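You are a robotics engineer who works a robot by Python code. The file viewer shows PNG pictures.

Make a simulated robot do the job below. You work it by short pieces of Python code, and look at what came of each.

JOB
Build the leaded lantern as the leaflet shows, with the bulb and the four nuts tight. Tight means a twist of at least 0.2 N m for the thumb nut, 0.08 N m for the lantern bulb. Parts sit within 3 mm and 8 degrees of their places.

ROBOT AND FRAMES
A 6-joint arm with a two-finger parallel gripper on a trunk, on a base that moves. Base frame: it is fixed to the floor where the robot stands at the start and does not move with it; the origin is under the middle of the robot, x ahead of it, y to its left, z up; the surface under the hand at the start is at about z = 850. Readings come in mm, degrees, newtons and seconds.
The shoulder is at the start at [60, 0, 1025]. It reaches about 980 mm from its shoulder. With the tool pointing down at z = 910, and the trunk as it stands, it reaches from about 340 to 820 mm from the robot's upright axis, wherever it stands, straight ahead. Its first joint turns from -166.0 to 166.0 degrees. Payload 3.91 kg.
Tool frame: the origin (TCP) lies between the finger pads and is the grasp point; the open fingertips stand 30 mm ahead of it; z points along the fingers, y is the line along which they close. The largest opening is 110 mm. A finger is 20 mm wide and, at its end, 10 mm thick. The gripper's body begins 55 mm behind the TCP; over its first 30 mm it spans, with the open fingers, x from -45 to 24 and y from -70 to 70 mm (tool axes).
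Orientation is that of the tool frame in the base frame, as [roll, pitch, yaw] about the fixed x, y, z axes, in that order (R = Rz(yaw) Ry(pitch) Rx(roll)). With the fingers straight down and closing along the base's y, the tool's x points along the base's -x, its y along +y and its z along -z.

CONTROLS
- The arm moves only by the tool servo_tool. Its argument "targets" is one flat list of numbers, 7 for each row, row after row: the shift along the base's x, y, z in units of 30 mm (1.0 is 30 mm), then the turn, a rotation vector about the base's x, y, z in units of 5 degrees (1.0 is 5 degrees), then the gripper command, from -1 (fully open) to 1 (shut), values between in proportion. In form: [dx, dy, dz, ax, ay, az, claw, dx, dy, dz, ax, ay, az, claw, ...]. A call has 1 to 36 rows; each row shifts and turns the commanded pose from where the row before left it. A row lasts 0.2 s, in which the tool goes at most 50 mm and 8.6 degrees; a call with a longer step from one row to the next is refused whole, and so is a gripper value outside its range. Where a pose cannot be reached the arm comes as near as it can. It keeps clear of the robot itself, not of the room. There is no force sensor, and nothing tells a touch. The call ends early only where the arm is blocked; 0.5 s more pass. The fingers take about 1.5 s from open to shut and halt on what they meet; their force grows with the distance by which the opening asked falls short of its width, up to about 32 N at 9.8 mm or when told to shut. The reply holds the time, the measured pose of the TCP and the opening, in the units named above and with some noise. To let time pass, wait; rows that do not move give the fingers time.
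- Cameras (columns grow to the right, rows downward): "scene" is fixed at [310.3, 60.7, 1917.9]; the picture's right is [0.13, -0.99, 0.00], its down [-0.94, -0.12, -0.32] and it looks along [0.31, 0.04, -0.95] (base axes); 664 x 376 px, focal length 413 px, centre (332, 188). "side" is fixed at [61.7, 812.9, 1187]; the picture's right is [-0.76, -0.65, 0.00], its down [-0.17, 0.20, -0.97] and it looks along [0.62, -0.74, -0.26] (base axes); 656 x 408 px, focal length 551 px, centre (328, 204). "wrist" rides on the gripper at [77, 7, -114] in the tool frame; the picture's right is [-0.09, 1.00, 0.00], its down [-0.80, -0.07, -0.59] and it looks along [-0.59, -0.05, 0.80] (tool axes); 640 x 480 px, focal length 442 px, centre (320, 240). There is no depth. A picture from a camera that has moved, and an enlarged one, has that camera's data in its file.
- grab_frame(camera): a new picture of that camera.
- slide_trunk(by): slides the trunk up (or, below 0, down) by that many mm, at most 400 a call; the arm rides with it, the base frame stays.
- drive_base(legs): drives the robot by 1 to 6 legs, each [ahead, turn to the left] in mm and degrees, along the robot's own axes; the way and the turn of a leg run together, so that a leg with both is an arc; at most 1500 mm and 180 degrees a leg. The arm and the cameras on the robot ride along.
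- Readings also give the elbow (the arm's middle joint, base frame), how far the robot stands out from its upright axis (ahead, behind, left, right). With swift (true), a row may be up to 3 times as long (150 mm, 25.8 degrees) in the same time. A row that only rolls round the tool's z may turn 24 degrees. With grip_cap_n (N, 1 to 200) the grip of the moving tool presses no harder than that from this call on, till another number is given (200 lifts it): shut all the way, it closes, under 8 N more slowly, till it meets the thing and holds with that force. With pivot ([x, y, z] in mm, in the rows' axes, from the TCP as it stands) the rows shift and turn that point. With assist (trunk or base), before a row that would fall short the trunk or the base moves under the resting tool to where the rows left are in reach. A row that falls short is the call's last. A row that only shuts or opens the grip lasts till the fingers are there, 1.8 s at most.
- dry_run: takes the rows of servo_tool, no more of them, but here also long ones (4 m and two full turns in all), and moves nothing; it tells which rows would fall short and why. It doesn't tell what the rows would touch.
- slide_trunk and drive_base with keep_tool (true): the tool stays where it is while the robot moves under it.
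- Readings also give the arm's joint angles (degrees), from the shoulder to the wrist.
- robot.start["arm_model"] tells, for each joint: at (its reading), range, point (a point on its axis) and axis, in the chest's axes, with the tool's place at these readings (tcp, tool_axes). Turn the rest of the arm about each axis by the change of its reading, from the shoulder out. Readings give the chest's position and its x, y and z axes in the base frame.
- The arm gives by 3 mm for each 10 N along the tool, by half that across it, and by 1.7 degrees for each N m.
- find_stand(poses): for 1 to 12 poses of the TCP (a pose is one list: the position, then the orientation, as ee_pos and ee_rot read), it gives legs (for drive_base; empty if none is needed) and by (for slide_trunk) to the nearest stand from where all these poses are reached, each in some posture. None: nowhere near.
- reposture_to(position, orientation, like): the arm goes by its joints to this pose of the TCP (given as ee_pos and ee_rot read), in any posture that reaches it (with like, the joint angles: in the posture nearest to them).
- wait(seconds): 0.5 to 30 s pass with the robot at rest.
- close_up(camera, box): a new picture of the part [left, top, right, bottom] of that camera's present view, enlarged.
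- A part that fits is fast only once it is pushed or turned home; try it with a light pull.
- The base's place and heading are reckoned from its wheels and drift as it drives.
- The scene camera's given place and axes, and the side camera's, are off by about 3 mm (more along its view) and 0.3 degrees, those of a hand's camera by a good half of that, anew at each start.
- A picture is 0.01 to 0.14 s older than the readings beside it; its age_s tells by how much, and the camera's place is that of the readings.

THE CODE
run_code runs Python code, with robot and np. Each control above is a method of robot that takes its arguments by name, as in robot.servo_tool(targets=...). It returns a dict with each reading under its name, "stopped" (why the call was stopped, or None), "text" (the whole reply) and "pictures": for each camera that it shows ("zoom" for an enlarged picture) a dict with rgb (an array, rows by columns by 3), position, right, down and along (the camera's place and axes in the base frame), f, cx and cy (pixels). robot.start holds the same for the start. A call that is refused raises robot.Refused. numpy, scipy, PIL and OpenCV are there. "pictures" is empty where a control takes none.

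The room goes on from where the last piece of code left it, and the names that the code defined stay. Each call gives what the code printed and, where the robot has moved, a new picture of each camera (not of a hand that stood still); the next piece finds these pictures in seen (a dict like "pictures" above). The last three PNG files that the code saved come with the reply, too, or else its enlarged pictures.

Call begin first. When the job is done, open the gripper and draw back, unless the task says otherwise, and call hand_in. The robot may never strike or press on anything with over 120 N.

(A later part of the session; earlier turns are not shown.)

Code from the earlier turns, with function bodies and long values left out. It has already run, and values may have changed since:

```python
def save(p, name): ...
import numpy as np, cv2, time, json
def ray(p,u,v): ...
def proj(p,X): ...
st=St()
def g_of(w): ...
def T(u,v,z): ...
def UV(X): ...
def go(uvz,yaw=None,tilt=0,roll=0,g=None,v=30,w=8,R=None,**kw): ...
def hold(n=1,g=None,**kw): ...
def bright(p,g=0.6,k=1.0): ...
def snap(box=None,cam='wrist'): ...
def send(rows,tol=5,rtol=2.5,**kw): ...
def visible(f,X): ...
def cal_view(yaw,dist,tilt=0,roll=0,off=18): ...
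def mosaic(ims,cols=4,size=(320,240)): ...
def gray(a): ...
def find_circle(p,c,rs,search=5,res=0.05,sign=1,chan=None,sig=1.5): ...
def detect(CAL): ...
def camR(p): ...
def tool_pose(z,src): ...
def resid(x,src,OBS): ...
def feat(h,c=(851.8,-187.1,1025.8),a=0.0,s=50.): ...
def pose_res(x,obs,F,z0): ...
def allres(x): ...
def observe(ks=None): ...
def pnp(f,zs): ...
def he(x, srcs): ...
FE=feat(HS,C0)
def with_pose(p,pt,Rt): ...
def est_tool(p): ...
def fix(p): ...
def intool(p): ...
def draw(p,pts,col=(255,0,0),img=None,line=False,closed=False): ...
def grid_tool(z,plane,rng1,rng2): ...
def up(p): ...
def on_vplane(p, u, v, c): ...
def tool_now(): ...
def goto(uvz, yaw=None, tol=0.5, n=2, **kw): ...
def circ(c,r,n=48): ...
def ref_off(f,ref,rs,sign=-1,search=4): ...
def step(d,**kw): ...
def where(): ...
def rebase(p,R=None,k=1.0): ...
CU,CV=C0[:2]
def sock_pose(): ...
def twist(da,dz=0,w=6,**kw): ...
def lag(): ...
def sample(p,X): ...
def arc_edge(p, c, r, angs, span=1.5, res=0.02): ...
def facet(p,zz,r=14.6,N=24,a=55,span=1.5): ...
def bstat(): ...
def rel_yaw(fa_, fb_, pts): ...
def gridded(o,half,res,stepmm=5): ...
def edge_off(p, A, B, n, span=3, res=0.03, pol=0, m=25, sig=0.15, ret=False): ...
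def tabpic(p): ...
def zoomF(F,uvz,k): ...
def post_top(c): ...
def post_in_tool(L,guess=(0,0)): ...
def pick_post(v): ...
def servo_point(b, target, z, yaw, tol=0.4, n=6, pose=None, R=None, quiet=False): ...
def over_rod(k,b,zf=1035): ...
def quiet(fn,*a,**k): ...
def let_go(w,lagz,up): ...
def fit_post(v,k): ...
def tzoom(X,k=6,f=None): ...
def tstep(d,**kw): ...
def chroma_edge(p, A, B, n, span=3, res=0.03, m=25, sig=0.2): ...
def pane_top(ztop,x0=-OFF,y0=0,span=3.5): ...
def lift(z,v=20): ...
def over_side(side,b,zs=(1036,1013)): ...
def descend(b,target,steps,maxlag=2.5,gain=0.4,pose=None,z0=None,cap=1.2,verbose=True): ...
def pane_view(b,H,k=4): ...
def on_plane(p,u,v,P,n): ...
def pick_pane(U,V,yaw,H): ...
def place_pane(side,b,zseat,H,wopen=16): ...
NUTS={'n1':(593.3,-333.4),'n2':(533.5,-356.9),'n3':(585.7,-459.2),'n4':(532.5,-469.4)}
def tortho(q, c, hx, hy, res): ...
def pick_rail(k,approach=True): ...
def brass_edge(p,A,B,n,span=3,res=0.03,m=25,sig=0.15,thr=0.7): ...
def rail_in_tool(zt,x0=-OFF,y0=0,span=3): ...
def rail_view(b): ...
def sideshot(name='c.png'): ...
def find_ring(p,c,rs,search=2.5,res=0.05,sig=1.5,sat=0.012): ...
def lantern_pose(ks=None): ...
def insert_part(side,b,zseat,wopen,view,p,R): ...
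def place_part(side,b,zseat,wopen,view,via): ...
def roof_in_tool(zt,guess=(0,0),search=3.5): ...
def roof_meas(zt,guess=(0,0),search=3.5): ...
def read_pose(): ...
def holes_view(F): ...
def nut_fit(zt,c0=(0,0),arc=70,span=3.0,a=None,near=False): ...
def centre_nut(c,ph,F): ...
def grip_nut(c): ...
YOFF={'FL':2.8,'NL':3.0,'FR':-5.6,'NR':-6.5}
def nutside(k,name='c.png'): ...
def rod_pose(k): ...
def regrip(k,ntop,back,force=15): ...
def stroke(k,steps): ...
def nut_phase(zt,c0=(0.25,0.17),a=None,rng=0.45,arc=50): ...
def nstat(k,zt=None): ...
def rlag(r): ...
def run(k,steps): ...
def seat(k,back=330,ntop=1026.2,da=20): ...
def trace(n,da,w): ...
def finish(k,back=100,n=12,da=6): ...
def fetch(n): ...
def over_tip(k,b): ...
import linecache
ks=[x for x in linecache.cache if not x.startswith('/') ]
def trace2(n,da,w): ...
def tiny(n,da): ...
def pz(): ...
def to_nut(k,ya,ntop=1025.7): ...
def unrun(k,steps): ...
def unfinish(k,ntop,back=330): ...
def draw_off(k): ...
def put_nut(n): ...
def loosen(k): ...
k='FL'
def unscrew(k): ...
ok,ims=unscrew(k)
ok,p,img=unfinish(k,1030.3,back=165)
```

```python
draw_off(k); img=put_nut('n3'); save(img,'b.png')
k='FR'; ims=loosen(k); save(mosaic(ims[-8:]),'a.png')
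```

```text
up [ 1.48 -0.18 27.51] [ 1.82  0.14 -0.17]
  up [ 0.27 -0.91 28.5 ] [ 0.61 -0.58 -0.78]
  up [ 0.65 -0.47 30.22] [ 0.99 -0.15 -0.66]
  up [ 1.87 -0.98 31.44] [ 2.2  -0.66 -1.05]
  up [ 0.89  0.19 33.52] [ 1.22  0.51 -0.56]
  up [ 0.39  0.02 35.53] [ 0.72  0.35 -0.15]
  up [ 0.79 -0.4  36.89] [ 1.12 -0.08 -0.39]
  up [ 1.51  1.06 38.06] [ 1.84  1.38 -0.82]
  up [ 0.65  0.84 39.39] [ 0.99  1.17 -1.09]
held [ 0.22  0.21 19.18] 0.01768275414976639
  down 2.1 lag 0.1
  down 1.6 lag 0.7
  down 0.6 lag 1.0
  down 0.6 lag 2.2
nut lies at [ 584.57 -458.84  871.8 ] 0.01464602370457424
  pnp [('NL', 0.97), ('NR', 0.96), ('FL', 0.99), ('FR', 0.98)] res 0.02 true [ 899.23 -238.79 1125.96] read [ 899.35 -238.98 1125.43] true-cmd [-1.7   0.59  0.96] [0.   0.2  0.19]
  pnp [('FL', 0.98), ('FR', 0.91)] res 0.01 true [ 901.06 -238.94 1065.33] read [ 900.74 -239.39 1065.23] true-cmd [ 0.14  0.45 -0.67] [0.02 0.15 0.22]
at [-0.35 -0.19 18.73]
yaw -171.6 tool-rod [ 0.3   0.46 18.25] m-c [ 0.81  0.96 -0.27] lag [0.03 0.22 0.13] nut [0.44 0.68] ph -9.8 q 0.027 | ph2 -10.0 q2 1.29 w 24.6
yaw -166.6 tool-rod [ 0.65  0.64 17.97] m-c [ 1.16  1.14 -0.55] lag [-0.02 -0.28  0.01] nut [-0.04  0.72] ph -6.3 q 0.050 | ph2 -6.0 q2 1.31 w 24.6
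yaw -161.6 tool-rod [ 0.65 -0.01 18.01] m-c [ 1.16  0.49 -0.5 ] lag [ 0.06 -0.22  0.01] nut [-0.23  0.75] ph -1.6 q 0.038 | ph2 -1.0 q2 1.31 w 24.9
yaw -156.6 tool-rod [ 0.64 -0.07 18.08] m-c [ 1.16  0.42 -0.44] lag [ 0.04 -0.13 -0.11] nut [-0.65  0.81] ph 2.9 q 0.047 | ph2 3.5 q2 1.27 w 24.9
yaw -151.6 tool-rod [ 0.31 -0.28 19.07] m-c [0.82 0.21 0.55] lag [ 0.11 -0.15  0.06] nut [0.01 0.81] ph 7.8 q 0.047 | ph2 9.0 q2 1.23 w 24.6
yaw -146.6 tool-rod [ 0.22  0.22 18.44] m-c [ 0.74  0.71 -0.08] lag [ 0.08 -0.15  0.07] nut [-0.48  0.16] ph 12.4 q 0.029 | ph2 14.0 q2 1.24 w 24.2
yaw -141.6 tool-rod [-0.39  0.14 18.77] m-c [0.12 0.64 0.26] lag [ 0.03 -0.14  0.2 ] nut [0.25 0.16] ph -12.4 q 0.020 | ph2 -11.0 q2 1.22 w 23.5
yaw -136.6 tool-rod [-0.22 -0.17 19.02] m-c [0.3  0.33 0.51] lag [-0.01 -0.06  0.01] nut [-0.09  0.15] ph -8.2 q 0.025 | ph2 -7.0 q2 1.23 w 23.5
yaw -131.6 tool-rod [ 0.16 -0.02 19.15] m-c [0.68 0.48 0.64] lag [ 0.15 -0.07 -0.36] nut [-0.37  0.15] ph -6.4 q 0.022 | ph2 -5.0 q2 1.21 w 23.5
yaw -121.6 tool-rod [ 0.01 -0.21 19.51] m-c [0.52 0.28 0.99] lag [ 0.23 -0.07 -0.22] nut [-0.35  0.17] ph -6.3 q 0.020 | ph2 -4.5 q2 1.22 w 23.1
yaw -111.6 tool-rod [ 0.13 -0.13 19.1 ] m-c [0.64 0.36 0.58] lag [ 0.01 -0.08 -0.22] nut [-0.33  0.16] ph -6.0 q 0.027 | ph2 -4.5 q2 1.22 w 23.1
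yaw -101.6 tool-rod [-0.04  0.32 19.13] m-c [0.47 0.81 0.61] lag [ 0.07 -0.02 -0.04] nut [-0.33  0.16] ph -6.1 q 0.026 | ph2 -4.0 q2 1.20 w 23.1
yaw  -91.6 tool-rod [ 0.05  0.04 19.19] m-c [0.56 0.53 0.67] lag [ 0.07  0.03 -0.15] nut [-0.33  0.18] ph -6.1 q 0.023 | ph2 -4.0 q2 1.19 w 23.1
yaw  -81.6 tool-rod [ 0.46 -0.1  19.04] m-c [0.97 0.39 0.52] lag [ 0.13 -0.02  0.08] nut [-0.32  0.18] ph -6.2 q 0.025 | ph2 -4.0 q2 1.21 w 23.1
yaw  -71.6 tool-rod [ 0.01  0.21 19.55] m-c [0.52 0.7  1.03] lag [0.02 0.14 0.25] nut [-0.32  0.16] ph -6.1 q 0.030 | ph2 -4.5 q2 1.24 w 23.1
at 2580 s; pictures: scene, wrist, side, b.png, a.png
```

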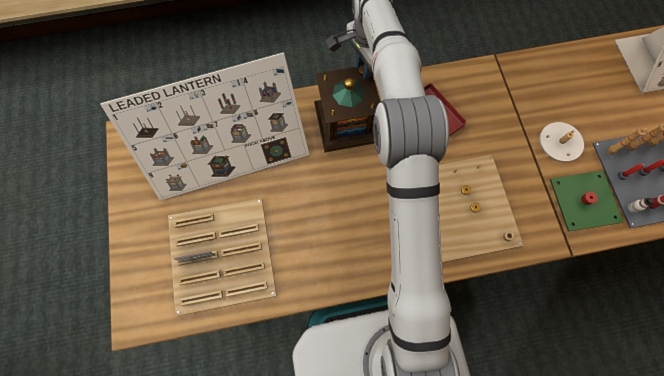

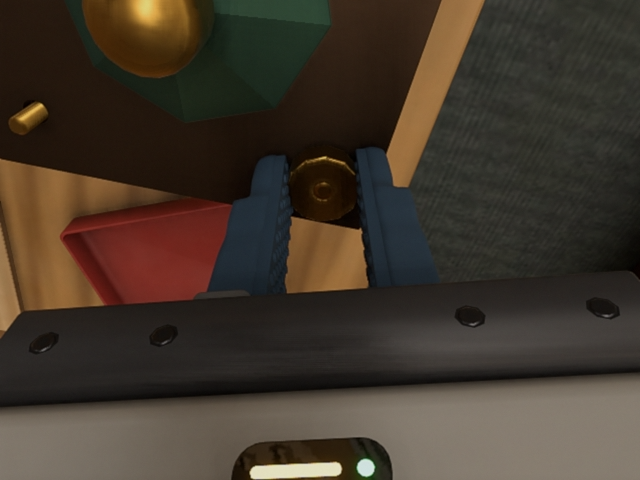

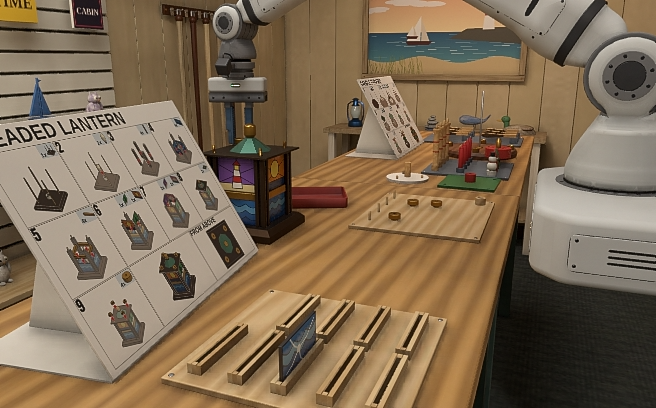

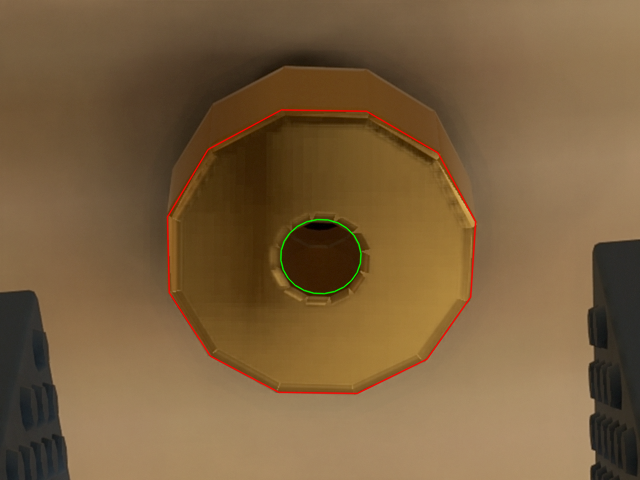

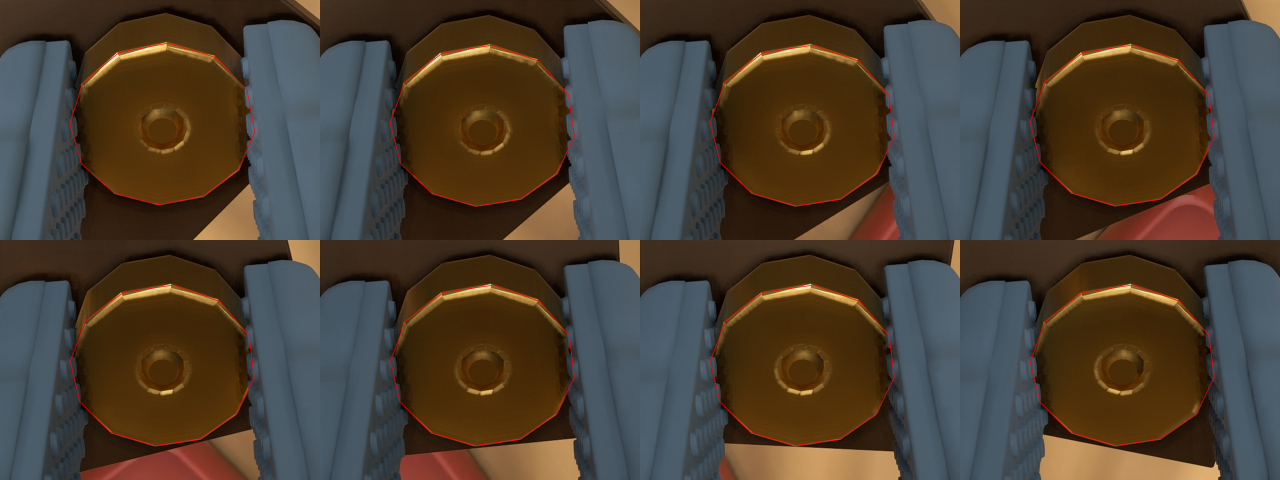

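```python
ok,ims=unscrew(k); print(ok)
if not ok:
    ok,p,img=unfinish(k,1030.3,back=165); print(ok); ims.append(img)
nutside(k,'c.png'); save(mosaic(ims),'a.png')
```

```text
yaw   43.4 tool-rod [ 0.26 -0.36 19.22] m-c [0.78 0.13 0.38] lag [0.06 0.02 0.05] nut [-0.44  0.26] ph -6.3 q 0.054 | ph2 -5.5 q2 1.43 w 23.1
yaw  158.4 tool-rod [ 0.36 -0.39 19.21] m-c [0.87 0.1  0.05] lag [ 0.07 -0.15  0.42] nut [-0.35  0.19] ph -6.2 q 0.033 | ph2 -5.5 q2 1.35 w 23.1

yaw -171.6 tool-rod [-0.08 -0.   19.95] m-c [ 0.37 -0.17  0.28] lag [-0.09  0.09  0.47] nut [0.5  0.73] ph -6.2 q 0.058 | ph2 -5.5 q2 1.32 w 25.1
yaw   -6.6 tool-rod [-0.06 -0.62 19.86] m-c [ 0.39 -0.79 -0.28] lag [ 0.06 -0.2  -0.02] nut [-0.54  0.16] ph 5.9 q 0.035 | ph2 7.0 q2 1.26 w 23.3
yaw  158.4 tool-rod [ 0.15  0.08 19.67] m-c [ 0.6  -0.09 -0.92] lag [-0.08 -0.17  0.52] nut [-0.54  0.14] ph 6.1 q 0.027 | ph2 7.0 q2 1.39 w 23.3

yaw -171.6 tool-rod [ 0.49 -0.7  20.74] m-c [ 0.81 -1.43 -0.53] lag [-0.18 -0.18  0.49] nut [0.11 0.11] ph 6.9 q 0.031 | ph2 7.0 q2 1.35 w 25.0
yaw   -6.6 tool-rod [-0.02  0.17 20.81] m-c [ 0.31 -0.56 -0.92] lag [ 0.06 -0.21  0.72] nut [0.05 0.18] ph 7.3 q 0.039 | ph2 8.0 q2 1.29 w 25.0
yaw  158.4 tool-rod [ 0.14  0.26 21.44] m-c [ 0.47 -0.46 -0.75] lag [-0.06  0.22  0.68] nut [0.3  0.21] ph 14.5 q 0.034 | ph2 14.5 q2 1.43 w 24.5

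yaw -171.6 tool-rod [-0.71  0.48 21.76] m-c [0.04 0.57 0.18] lag [-0.23  0.21  0.33] nut [1.03 0.11] ph 14.1 q 0.032 | ph2 14.5 q2 1.37 w 25.3
yaw   -6.6 tool-rod [ 1.31 -0.29 21.72] m-c [ 2.06 -0.2  -0.32] lag [ 0.11 -0.34  0.65] nut [0.81 0.17] ph 13.9 q 0.037 | ph2 -15.0 q2 1.29 w 25.3
yaw  158.4 tool-rod [-0.77  0.6  22.85] m-c [-0.02  0.69  0.35] lag [ 0.08 -0.03  0.67] nut [0.67 0.14] ph 14.8 q 0.032 | ph2 -14.5 q2 1.38 w 25.3

yaw -171.6 tool-rod [-0.79  0.37 22.59] m-c [-0.64  0.44  0.06] lag [-0.1   0.25  0.56] nut [0.43 0.11] ph 14.3 q 0.035 | ph2 -15.0 q2 1.37 w 24.4
yaw -116.6 tool-rod [ 0.02 -0.42 23.4 ] m-c [ 0.17 -0.35 -1.84] lag [-0.13  0.17  0.7 ] nut [0.68 0.18] ph 13.2 q 0.039 | ph2 13.5 q2 1.25 w 24.1
yaw  -61.6 tool-rod [ 0.64 -0.44 24.2 ] m-c [ 0.79 -0.37 -1.2 ] lag [0.19 0.18 0.69] nut [1.26 0.16] ph 7.7 q 0.032 | ph2 9.0 q2 1.27 w 23.7
yaw   -6.6 tool-rod [ 1.36 -0.18 24.4 ] m-c [ 1.51 -0.11 -1.15] lag [0.07 0.23 0.62] nut [1.16 0.21] ph 8.4 q 0.031 | ph2 9.5 q2 1.29 w 23.7
yaw   48.4 tool-rod [ 1.16  0.25 24.49] m-c [ 1.31  0.32 -1.21] lag [0.01 0.08 0.75] nut [1.13 0.33] ph 7.6 q 0.035 | ph2 8.5 q2 1.39 w 23.7
yaw  103.4 tool-rod [ 0.61  0.22 24.32] m-c [ 0.76  0.29 -1.54] lag [0.02 0.26 0.98] nut [1.02 0.14] ph 8.3 q 0.028 | ph2 9.0 q2 1.38 w 23.7
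yaw  158.4 tool-rod [-0.13  0.61 25.11] m-c [ 0.02  0.67 -0.9 ] lag [-0.07  0.14  0.84] nut [1.25 0.19] ph 7.2 q 0.060 | ph2 8.5 q2 1.44 w 23.7
False
yaw   -6.6 tool-rod [ 0.12 -0.7  23.41] m-c [ 0.65 -0.54 -0.1 ] lag [-0.01  0.11  0.83] nut [0.57 0.18] ph -7.7 q 0.025 | ph2 -7.0 q2 1.32 w 24.8
yaw   48.4 tool-rod [-1.01  0.17 25.05] m-c [-0.48  0.33 -1.02] lag [-0.   -0.09  0.83] nut [0.44 0.27] ph -7.0 q 0.036 | ph2 -6.0 q2 1.39 w 24.8
yaw  103.4 tool-rod [ 0.46  0.36 25.82] m-c [ 0.99  0.52 -0.39] lag [-0.07  0.13  0.82] nut [0.2  0.11] ph -7.6 q 0.028 | ph2 -7.0 q2 1.29 w 24.8
free?
True
at 2700 s; pictures: scene, wrist, side, c.png, a.png
```

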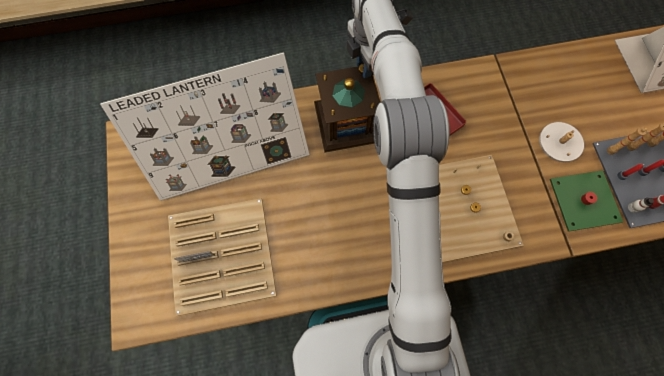

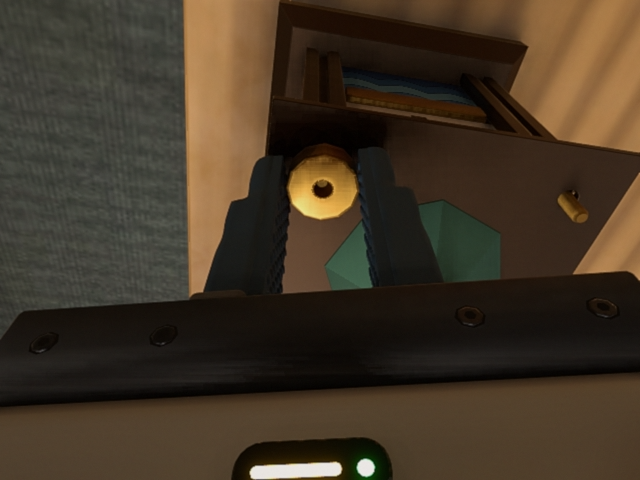

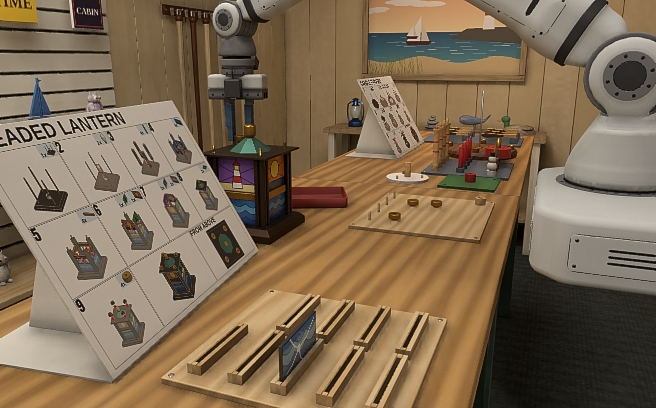

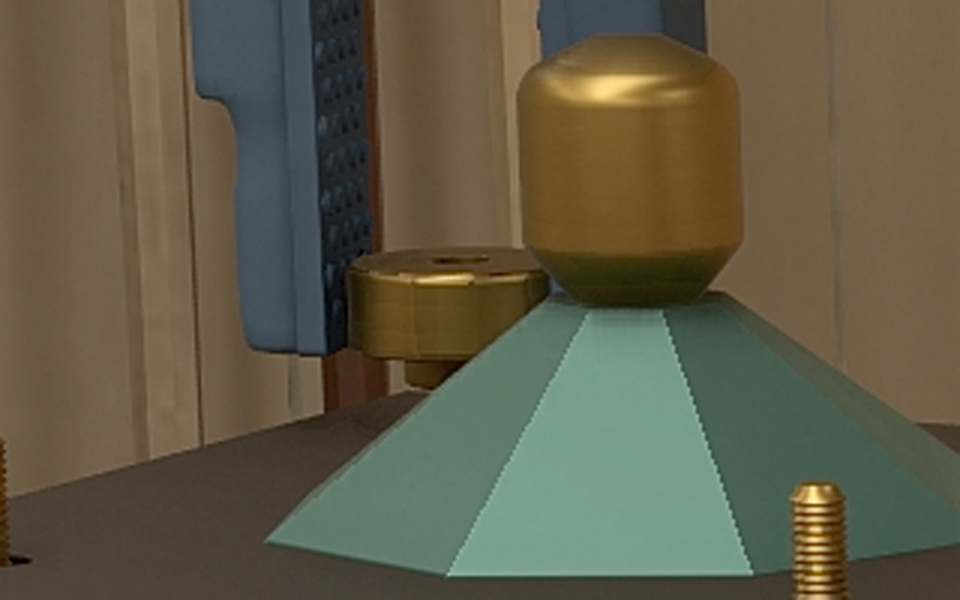

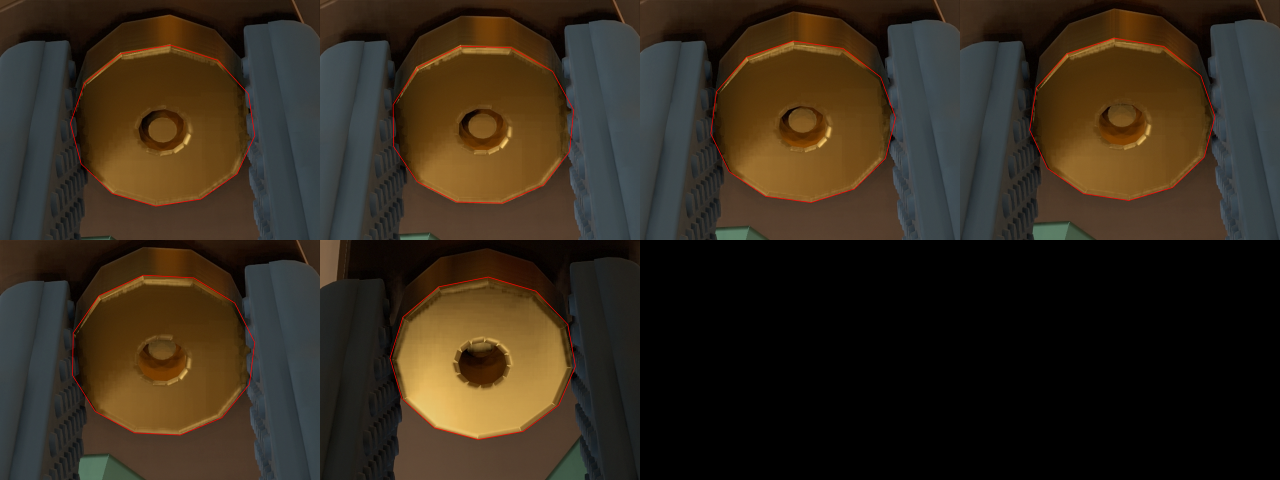

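```python
draw_off(k); img=put_nut('n2'); save(img,'b.png'); print(NUTS)
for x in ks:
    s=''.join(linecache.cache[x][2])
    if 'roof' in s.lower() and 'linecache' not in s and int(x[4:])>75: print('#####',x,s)
```

```text
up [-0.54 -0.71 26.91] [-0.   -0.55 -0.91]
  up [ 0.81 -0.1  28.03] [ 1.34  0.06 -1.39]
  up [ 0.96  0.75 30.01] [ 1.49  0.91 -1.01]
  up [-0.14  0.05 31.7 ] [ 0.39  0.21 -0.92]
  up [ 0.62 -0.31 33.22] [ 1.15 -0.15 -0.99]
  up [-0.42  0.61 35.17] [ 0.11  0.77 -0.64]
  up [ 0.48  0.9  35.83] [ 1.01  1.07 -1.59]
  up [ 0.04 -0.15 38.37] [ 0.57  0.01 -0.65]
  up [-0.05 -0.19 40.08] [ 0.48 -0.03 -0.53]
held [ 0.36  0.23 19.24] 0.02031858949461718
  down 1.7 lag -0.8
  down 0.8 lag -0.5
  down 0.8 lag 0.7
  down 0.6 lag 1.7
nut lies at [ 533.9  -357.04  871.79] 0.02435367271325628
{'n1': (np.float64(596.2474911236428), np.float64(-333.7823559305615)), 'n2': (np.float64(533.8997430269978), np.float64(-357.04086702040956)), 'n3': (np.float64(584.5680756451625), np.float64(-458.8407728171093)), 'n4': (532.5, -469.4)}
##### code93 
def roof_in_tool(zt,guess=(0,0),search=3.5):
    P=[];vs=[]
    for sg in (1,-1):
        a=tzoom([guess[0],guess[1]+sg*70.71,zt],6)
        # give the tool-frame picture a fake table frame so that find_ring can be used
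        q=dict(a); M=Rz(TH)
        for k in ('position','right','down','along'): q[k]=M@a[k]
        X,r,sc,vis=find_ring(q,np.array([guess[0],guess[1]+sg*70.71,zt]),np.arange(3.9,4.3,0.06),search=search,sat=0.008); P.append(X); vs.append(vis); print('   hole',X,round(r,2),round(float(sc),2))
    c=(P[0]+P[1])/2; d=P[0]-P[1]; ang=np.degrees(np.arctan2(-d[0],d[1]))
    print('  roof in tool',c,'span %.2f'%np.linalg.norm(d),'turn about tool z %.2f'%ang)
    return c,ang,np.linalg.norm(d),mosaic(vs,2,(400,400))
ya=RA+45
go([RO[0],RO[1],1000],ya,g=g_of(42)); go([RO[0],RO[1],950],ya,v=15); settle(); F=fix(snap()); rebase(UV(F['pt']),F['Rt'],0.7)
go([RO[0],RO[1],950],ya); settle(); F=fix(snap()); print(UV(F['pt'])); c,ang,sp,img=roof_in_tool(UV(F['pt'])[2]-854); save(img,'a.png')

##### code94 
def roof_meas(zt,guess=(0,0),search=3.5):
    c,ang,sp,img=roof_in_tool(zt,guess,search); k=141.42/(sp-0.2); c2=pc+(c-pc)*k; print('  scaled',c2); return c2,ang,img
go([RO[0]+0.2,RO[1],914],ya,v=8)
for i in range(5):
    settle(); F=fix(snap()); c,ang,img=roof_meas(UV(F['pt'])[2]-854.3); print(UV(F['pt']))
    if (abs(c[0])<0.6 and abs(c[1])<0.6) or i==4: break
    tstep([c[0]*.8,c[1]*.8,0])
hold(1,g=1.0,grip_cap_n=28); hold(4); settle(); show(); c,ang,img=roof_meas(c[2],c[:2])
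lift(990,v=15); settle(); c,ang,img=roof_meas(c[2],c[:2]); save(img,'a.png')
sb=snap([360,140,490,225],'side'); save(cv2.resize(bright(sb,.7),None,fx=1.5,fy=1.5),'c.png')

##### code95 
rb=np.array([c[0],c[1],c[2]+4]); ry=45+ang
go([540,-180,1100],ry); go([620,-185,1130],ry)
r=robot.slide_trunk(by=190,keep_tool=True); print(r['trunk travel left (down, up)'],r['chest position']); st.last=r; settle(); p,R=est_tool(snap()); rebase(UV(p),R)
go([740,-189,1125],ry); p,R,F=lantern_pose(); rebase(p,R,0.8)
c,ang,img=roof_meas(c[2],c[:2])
at 2732 s; pictures: scene, wrist, side, b.png
```

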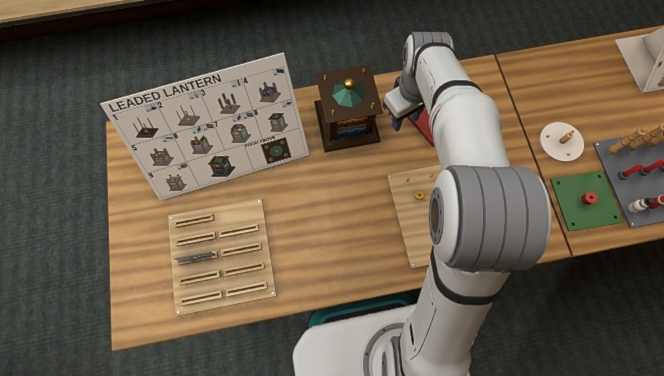

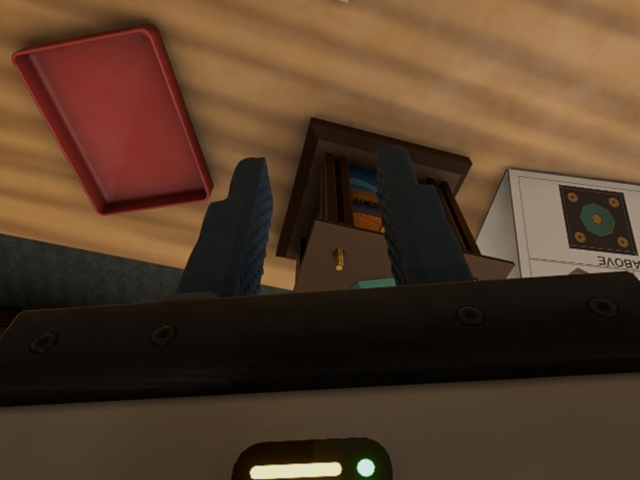

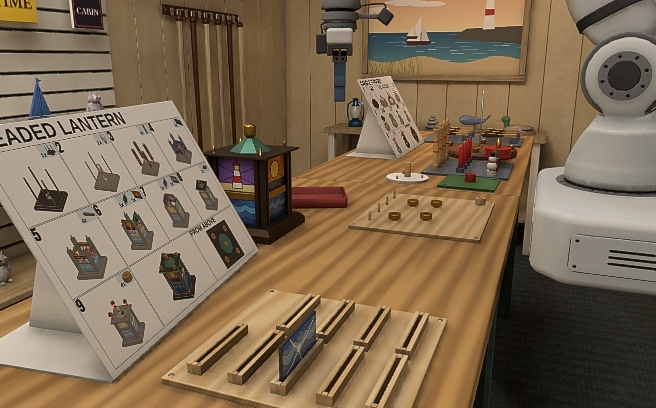

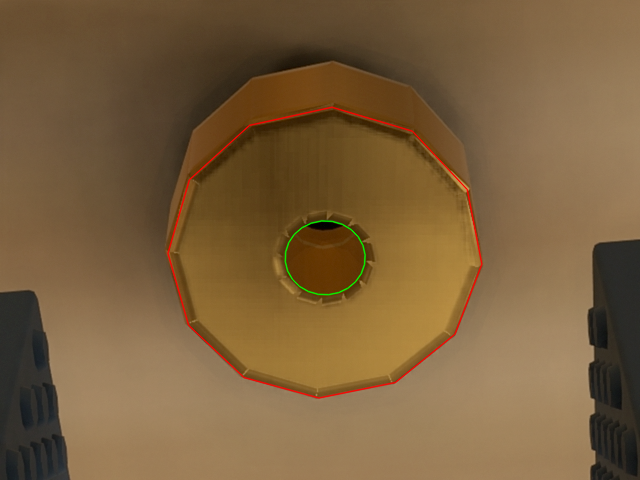

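```python
go([780,-220,1135],45); go([CU,CV,1125],45,g=g_of(42)); p,R,F=lantern_pose(); rebase(p,R,0.7)
go([CU,CV,1090],45,v=12); go([CU,CV,1072],45,v=6)
for i in range(5):
    p,R,F=quiet(lantern_pose); c,ang,img=roof_meas(p[2]-1012); print(p)
    if (abs(c[0])<0.6 and abs(c[1])<0.6) or i==4: break
    tstep([c[0]*.8,c[1]*.8,0])
save(img,'a.png')
```

```text
pnp [('NL', 0.99), ('FL', 0.99), ('FR', 0.99)] res 0.01 true [ 851.87 -189.45 1125.4 ] read [ 852.38 -189.9  1125.33] true-cmd [ 0.94 -0.06  0.4 ] [-0.22  0.37  0.31]
   hole [ 1.03 69.93 59.38] 4.26 0.68
   hole [  0.48 -71.63  59.38] 4.2 0.59
  roof in tool [ 0.75 -0.85 59.38] span 141.57 turn about tool z -0.22
  scaled [ 0.72 -0.85 59.44]
[ 849.73 -188.7  1071.38]
   hole [ 0.33 70.73 59.07] 4.26 0.67
   hole [ -0.12 -70.88  59.07] 4.2 0.59
  roof in tool [ 0.1  -0.07 59.07] span 141.62 turn about tool z -0.18
  scaled [ 0.1  -0.07 59.07]
[ 849.72 -189.63 1071.07]
at 2738 s; pictures: scene, wrist, side, a.png
```

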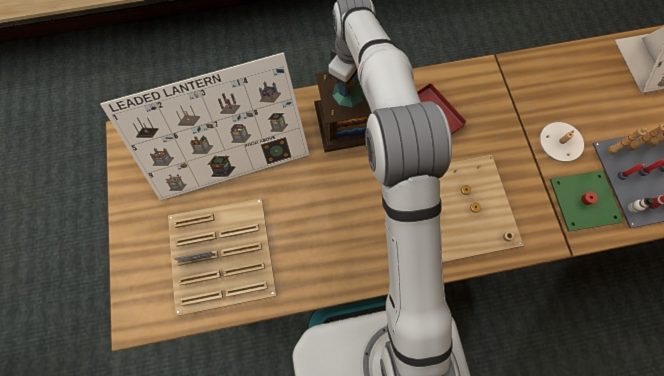

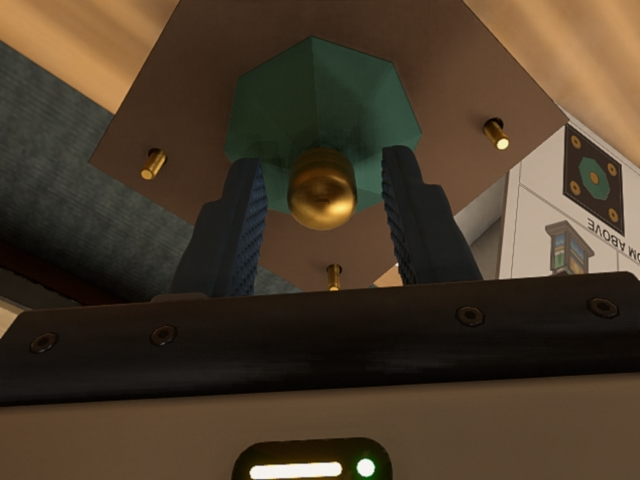

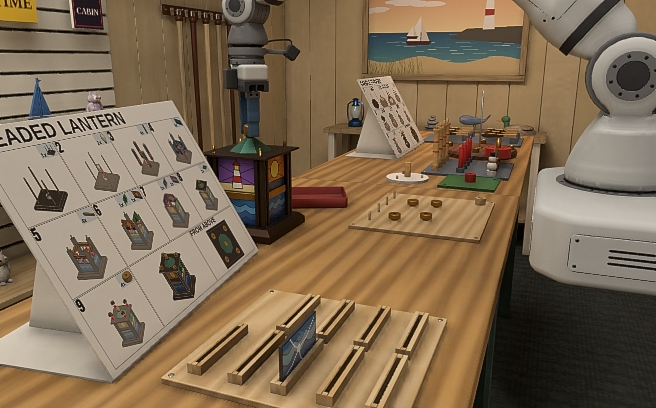

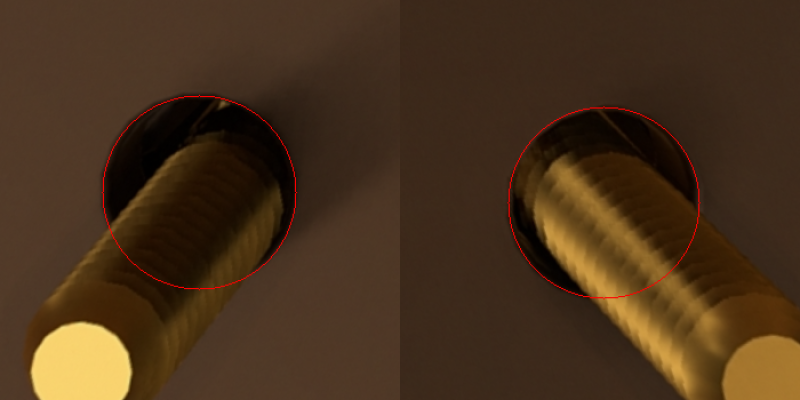

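```python
hold(1,g=1.0,grip_cap_n=28); hold(4); p,R,F=quiet(lantern_pose); print('grip',p,p-UV(st.pos),st.last['gripper_width']); zt=p[2]-1012
for i in range(9):
    e=np.clip((np.array([CU,CV])-p[:2])*0.5,-0.7,0.7); e=np.where(np.abs(e)>0.2,e,0)
    step([e[0],e[1],2.5 if i<3 else 3],tol=9); p,R,F=quiet(lantern_pose) if i<3 else read_pose(); d=p-UV(st.pos); print('  up',p-[CU,CV,1012+zt],d)
    if d[2]<-4.5: raise RuntimeError('roof holds')
c,ang,img=roof_meas(zt,(0,0)); save(img,'a.png')
sb=snap([195,115,305,185],'side'); save(cv2.resize(bright(sb,.7),None,fx=1.5,fy=1.5),'c.png')
```

```text
grip [ 850.16 -189.65 1071.45] [-0.84  0.62 -0.55] 23.2
  up [-0.2  -0.19  1.59] [-0.66  0.7  -1.46]
  up [-0.5  -0.24  4.05] [-0.95  0.65 -1.5 ]
  up [ 0.28 -0.87  7.12] [-0.42  0.02 -0.93]
  up [ 0.01 -1.4   9.61] [-0.69 -0.94 -1.44]
  up [ 0.81 -0.59 12.42] [ 0.11 -0.83 -1.63]
  up [-0.38 -0.32 15.29] [-0.68 -0.86 -1.76]
  up [-0.09 -0.3  18.54] [-0.39 -0.84 -1.52]
  up [ 0.27  0.33 21.28] [-0.03 -0.21 -1.77]
  up [-0.3   0.57 25.55] [-0.6   0.03 -0.5 ]
   hole [ 0.88 71.03 59.45] 4.26 0.98
   hole [  0.38 -70.63  59.45] 4.02 0.94
  roof in tool [ 0.62  0.2  59.45] span 141.67 turn about tool z -0.20
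  scaled [ 0.65  0.2  59.39]
at 2751 s; pictures: scene, wrist, side, a.png, c.png
```

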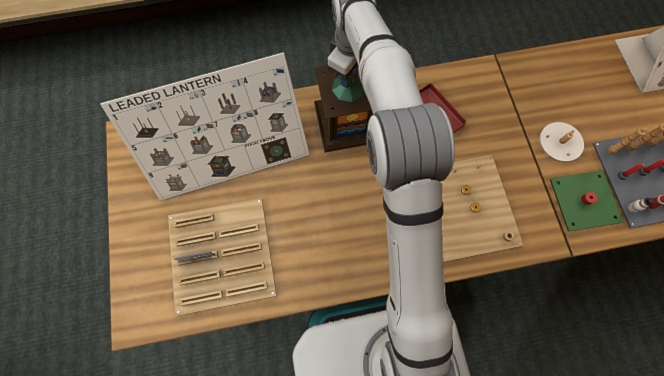

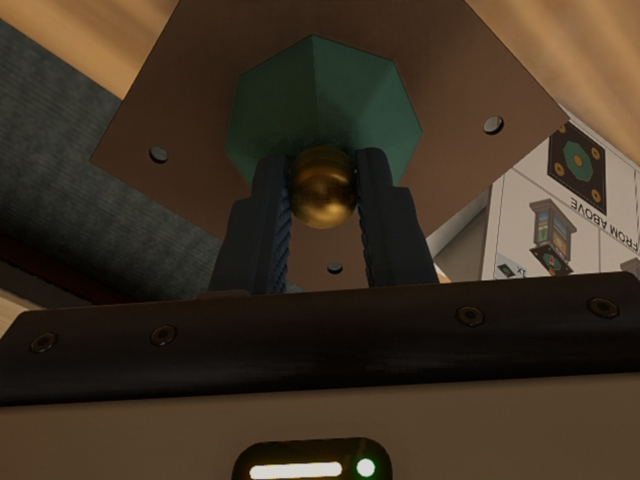

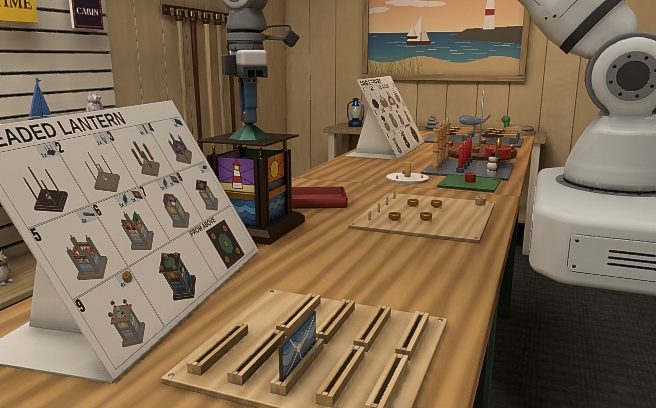

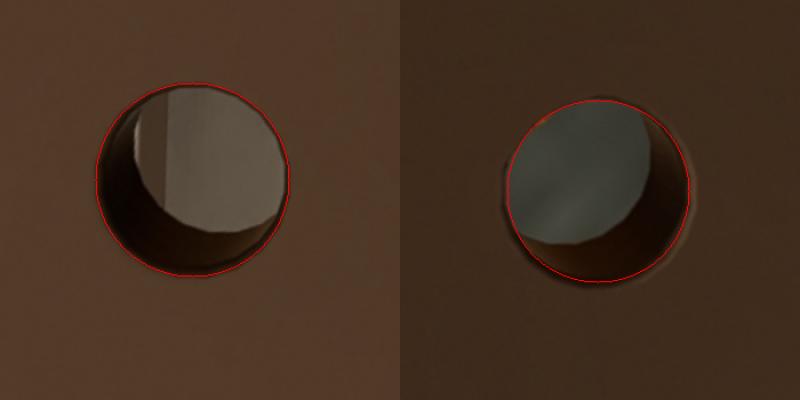

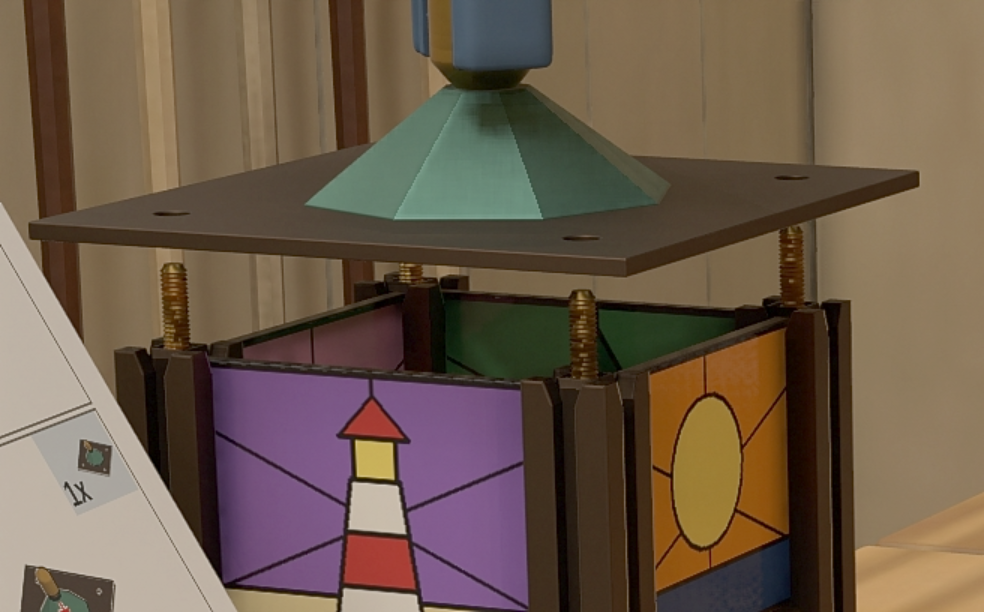

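```python
rzt=c[2]
go([CU,CV,1125],45,v=12); go([640,-180,1125],45,v=20); go([640,-180,960],45,v=20); p,R,F=read_pose(); rebase(p,R,0.7)
go([640,-180,854+rzt+5],45,v=8); p,R,F=read_pose(); off=p[2]-st.pos[2]
for i in range(8):
    step([0,0,-1.5],tol=9); p,R,F=read_pose(); lagz=p[2]-st.pos[2]-off; print('  down %.1f lag %.1f'%(p[2]-rzt-854,lagz))
    if lagz>1.8 and p[2]-rzt-854<2: break
hold(1,g=g_of(42),tol=9); hold(2,tol=9); p,R,F=read_pose(); go([640,-180,950],45,v=8); p,R,F=read_pose(); c,ang,img=roof_meas(p[2]-854.3); RO2=UV(F['pt']+F['Rt']@c); print(RO2,ang)
go([640,-180,1000],45,v=20); go([660,-185,1125],20); go([CU,CV,1125],20,g=g_of(40)); p,R,F=lantern_pose(); rebase(p,R,0.7)
go([CU,CV,1040],20,v=15); p,R,F=lantern_pose(); save(bright(zoomF(F,[CU,CV,930],3),.7),'a.png')
sb=snap([190,85,320,185],'side'); save(cv2.resize(bright(sb,.7),None,fx=1.5,fy=1.5),'c.png')
```

```text
down 3.1 lag -0.4
  down 2.0 lag 0.0
  down -0.5 lag -0.9
  down -0.5 lag 0.6
  down -0.4 lag 2.1
   hole [-0.33 70.38 95.91] 4.26 0.98
   hole [ -0.78 -71.08  95.91] 4.08 0.94
  roof in tool [-0.55 -0.35 95.91] span 141.47 turn about tool z -0.18
  scaled [-0.63 -0.36 96.13]
[ 640.57 -180.57  854.08] -0.18225075156062012
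  pnp [('NL', 0.98), ('FL', 0.65), ('FR', 0.99)] res 0.10 true [ 849.58 -189.4  1123.54] read [ 849.05 -189.97 1123.13] true-cmd [-1.35 -0.01 -1.46] [-0.02 -0.11 -0.11]
  pnp [('NL', 0.98)] res 0.00 true [ 851.06 -187.4  1040.03] read [ 851.05 -187.82 1039.82] true-cmd [0.13 1.99 0.03] [-0.03 -0.07 -0.17]
at 2775 s; pictures: scene, wrist, side, a.png, c.png
```

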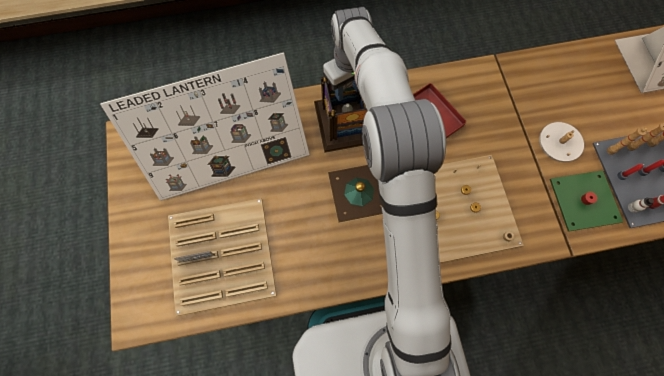

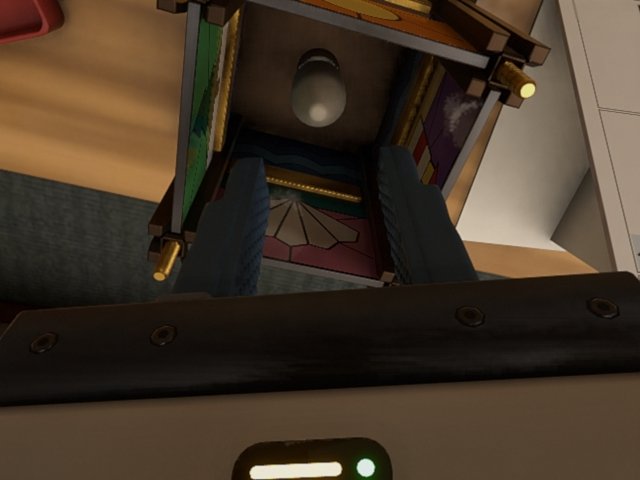

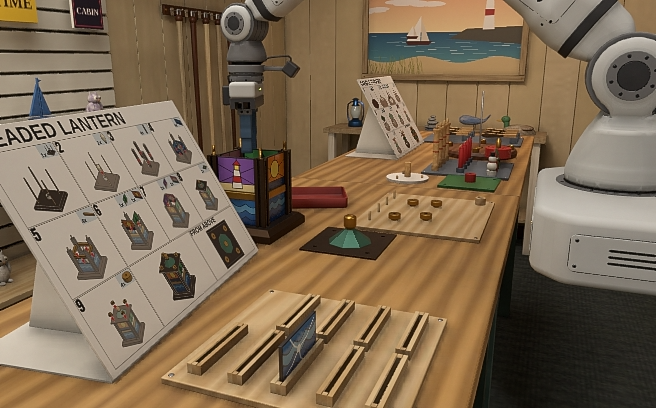

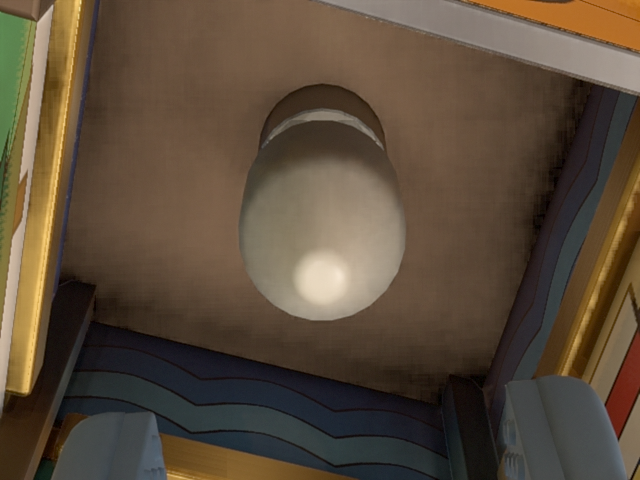

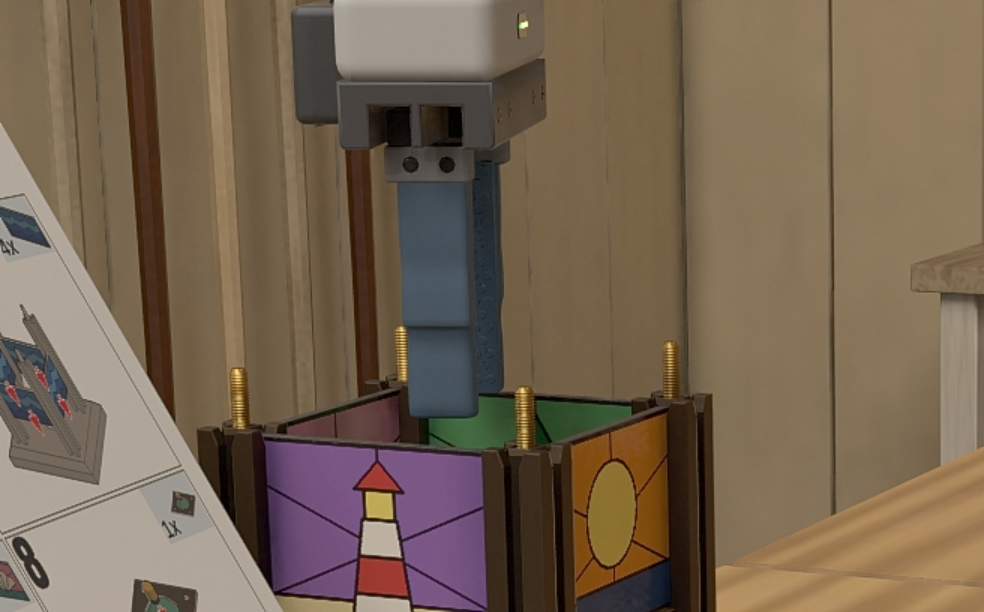

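```python
go([CU,CV,1040],0,v=10); p,R,F=read_pose(); rebase(p,R,0.7); go([CU,CV,1040],0,v=10)
go([CU,CV,1000],0,v=10); p,R,F=read_pose(); print(p,p-UV(st.pos)); go([CU,CV,975],0,v=8); p,R,F=read_pose(); print(p,p-UV(st.pos))
go([CU,CV,963],0,v=5); p,R,F=read_pose(); print(p,p-UV(st.pos))
a=tzoom([0,0,22],3.5); img=bright(a,.7); t=np.radians(np.arange(0,361,10))
for r_,zz in ((14.6,931),(3,950.5)): img=draw(a,np.c_[r_*np.cos(t),r_*np.sin(t),np.full(len(t),p[2]-zz)],img=img,line=True)
save(img,'a.png')
sb=snap([195,115,305,185],'side'); save(cv2.resize(bright(sb,.7),None,fx=1.5,fy=1.5),'c.png')
```

```text
[ 851.43 -190.29 1001.38] [ 0.5  -0.91  1.38]
[ 851.42 -189.96  976.56] [ 0.49 -0.58  1.56]
[ 850.37 -190.05  964.25] [-0.56 -0.66  1.25]
at 2782 s; pictures: scene, wrist, side, a.png, c.png
```

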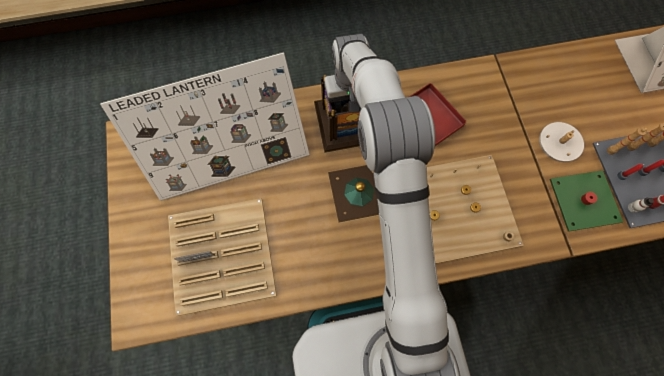

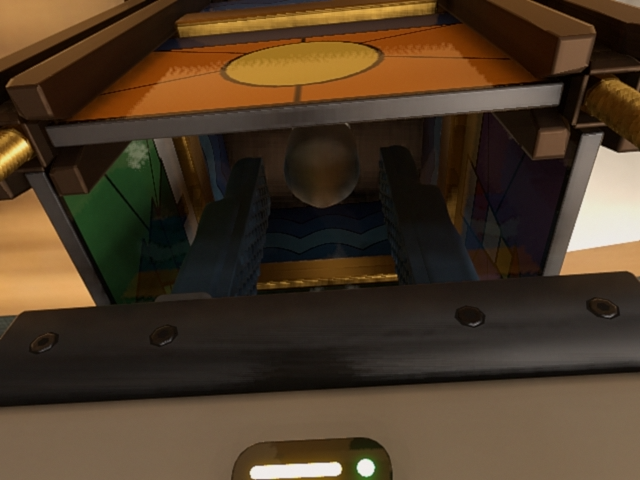

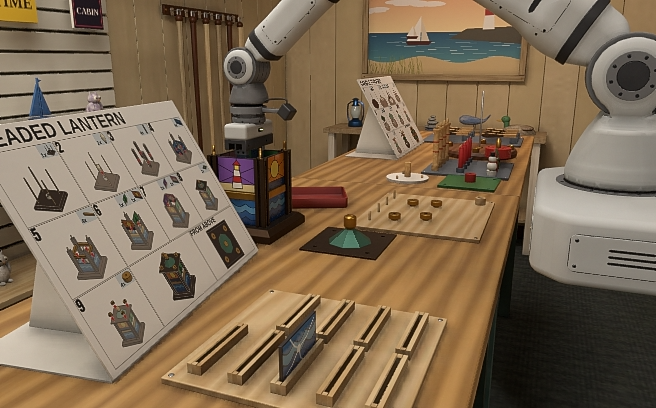

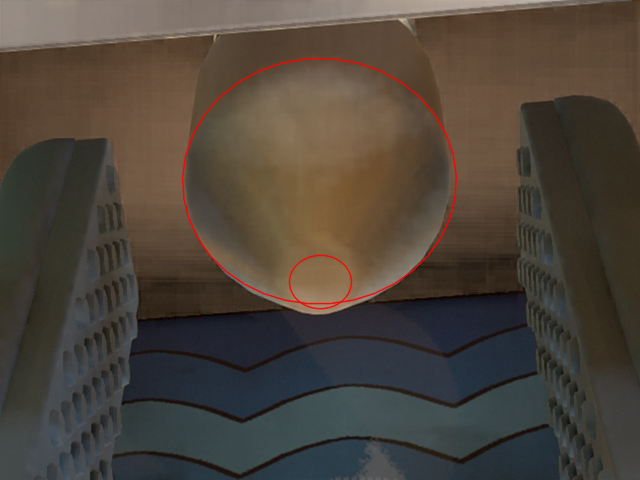

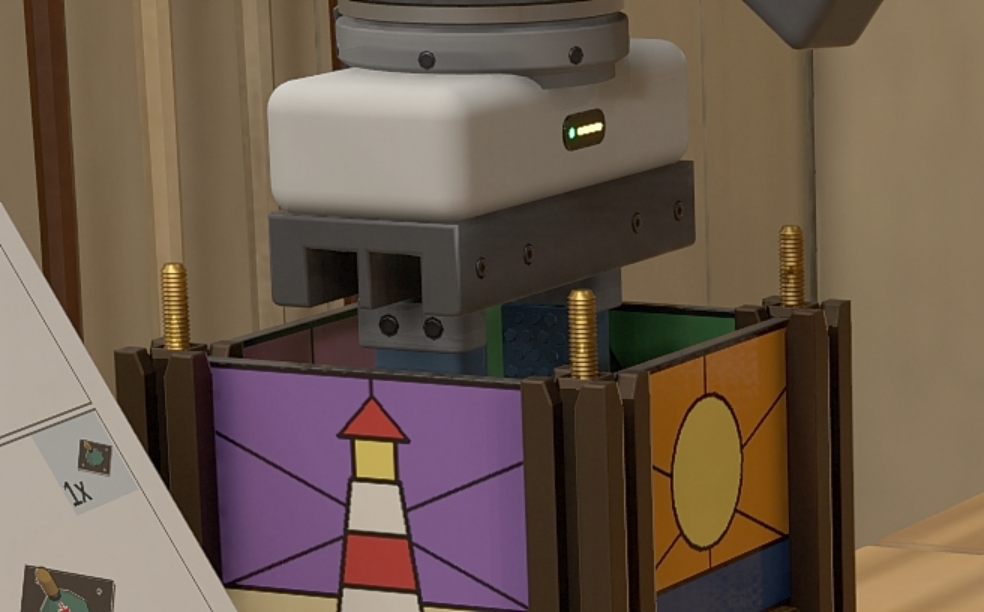

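```python
def on_u(pic,u,v,U):
    o,d=ray(pic,u/1.5,v/1.5); o=UV(o); d=UV(d); return o+d*(U-o[0])/d[0]
def on_v(pic,u,v,V):
    o,d=ray(pic,u/1.5,v/1.5); o=UV(o); d=UV(d); return o+d*(V-o[1])/d[1]
C_=np.array([CU,CV,0])
for k_,(u,v) in {'FL':(173,264),'NL':(582,291),'NR':(791,226)}.items(): print(k_,proj(sb,T(*FE[k_]))*1.5,(u,v))
for u,v in ((459,315),(694,245)): print('front',on_u(sb,u,v,p[0]-24)-C_)
V_=on_u(sb,459,315,p[0]-24)[1]; print('rear',on_v(sb,273,303,V_)-C_)
print('pane top',on_v(sb,370,371,CV+51.5)-C_,'post top',on_v(sb,135,349,CV+58)-C_)
print(robot.start.get('text','')[:1500])
```

```text
FL [182.68 259.95] (173, 264)
NL [591.64 286.73] (582, 291)
NR [799.37 221.99] (791, 226)
front [ -24.56   61.46 1020.62]
front [ -24.56  -46.76 1020.14]
rear [  20.59   61.46 1020.46]
pane top [   3.51   51.5  1005.25] post top [  58.1    58.   1007.61]
time: 0.0
ee_pos: [448.1, -15.5, 1198.7]
ee_rot: [-180.0, 0.0, -180.0]
gripper_width: 109.9
joint angles: [2.3, -3.0, 0.0, 102.3, 0.0, 80.7, -2.3]
elbow: [80.4, 1.2, 1425.0]
trunk travel left (down, up): [-450.0, 160.0]
robot x, y, heading: [0.3, 1.6, -0.0]
stands out: [493.0, 260.0, 263.0, 263.0]
chest position: [-0.3, -0.1, 1024.5]
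chest axes: [[1.0, 0.0, -0.0001], [0.0, 1.0, 0.0], [0.0001, 0.0, 1.0]]
at 2782 s; pictures: none, as the robot has not moved
```

```python
go([CU,CV,958],0,v=4); p,R,F=read_pose(); print(p,p-UV(st.pos))
for i in range(5):
    e=np.array([CU,CV,955.0])-p
    if abs(e[2])<0.7 and np.abs(e[:2]).max()<0.8: break
    step(e*np.array([0.6,0.6,0.75])); p,R,F=read_pose(); print(p,p-UV(st.pos))
a0=tzoom([0,0,22],4.5)
hold(1,g=1.0,grip_cap_n=16); hold(5); p,R,F=read_pose(); print('grip',p,p-UV(st.pos),st.last['gripper_width'])
a=tzoom([0,0,22],4.5); save(np.hstack([bright(a0,.6),bright(a,.6)]),'a.png')
sb=snap([195,115,305,185],'side'); save(cv2.resize(bright(sb,.7),None,fx=1.5,fy=1.5),'c.png')
```

```text
[ 850.32 -189.07  960.17] [-0.61  0.31  2.17]
[ 850.33 -188.47  955.95] [-0.96  1.1   1.83]
[ 850.44 -189.54  954.95] [-1.22  0.57  1.54]
grip [ 850.98 -189.87  954.64] [-0.67  0.25  1.23] 27.1
at 2788 s; pictures: scene, wrist, side, a.png, c.png
```

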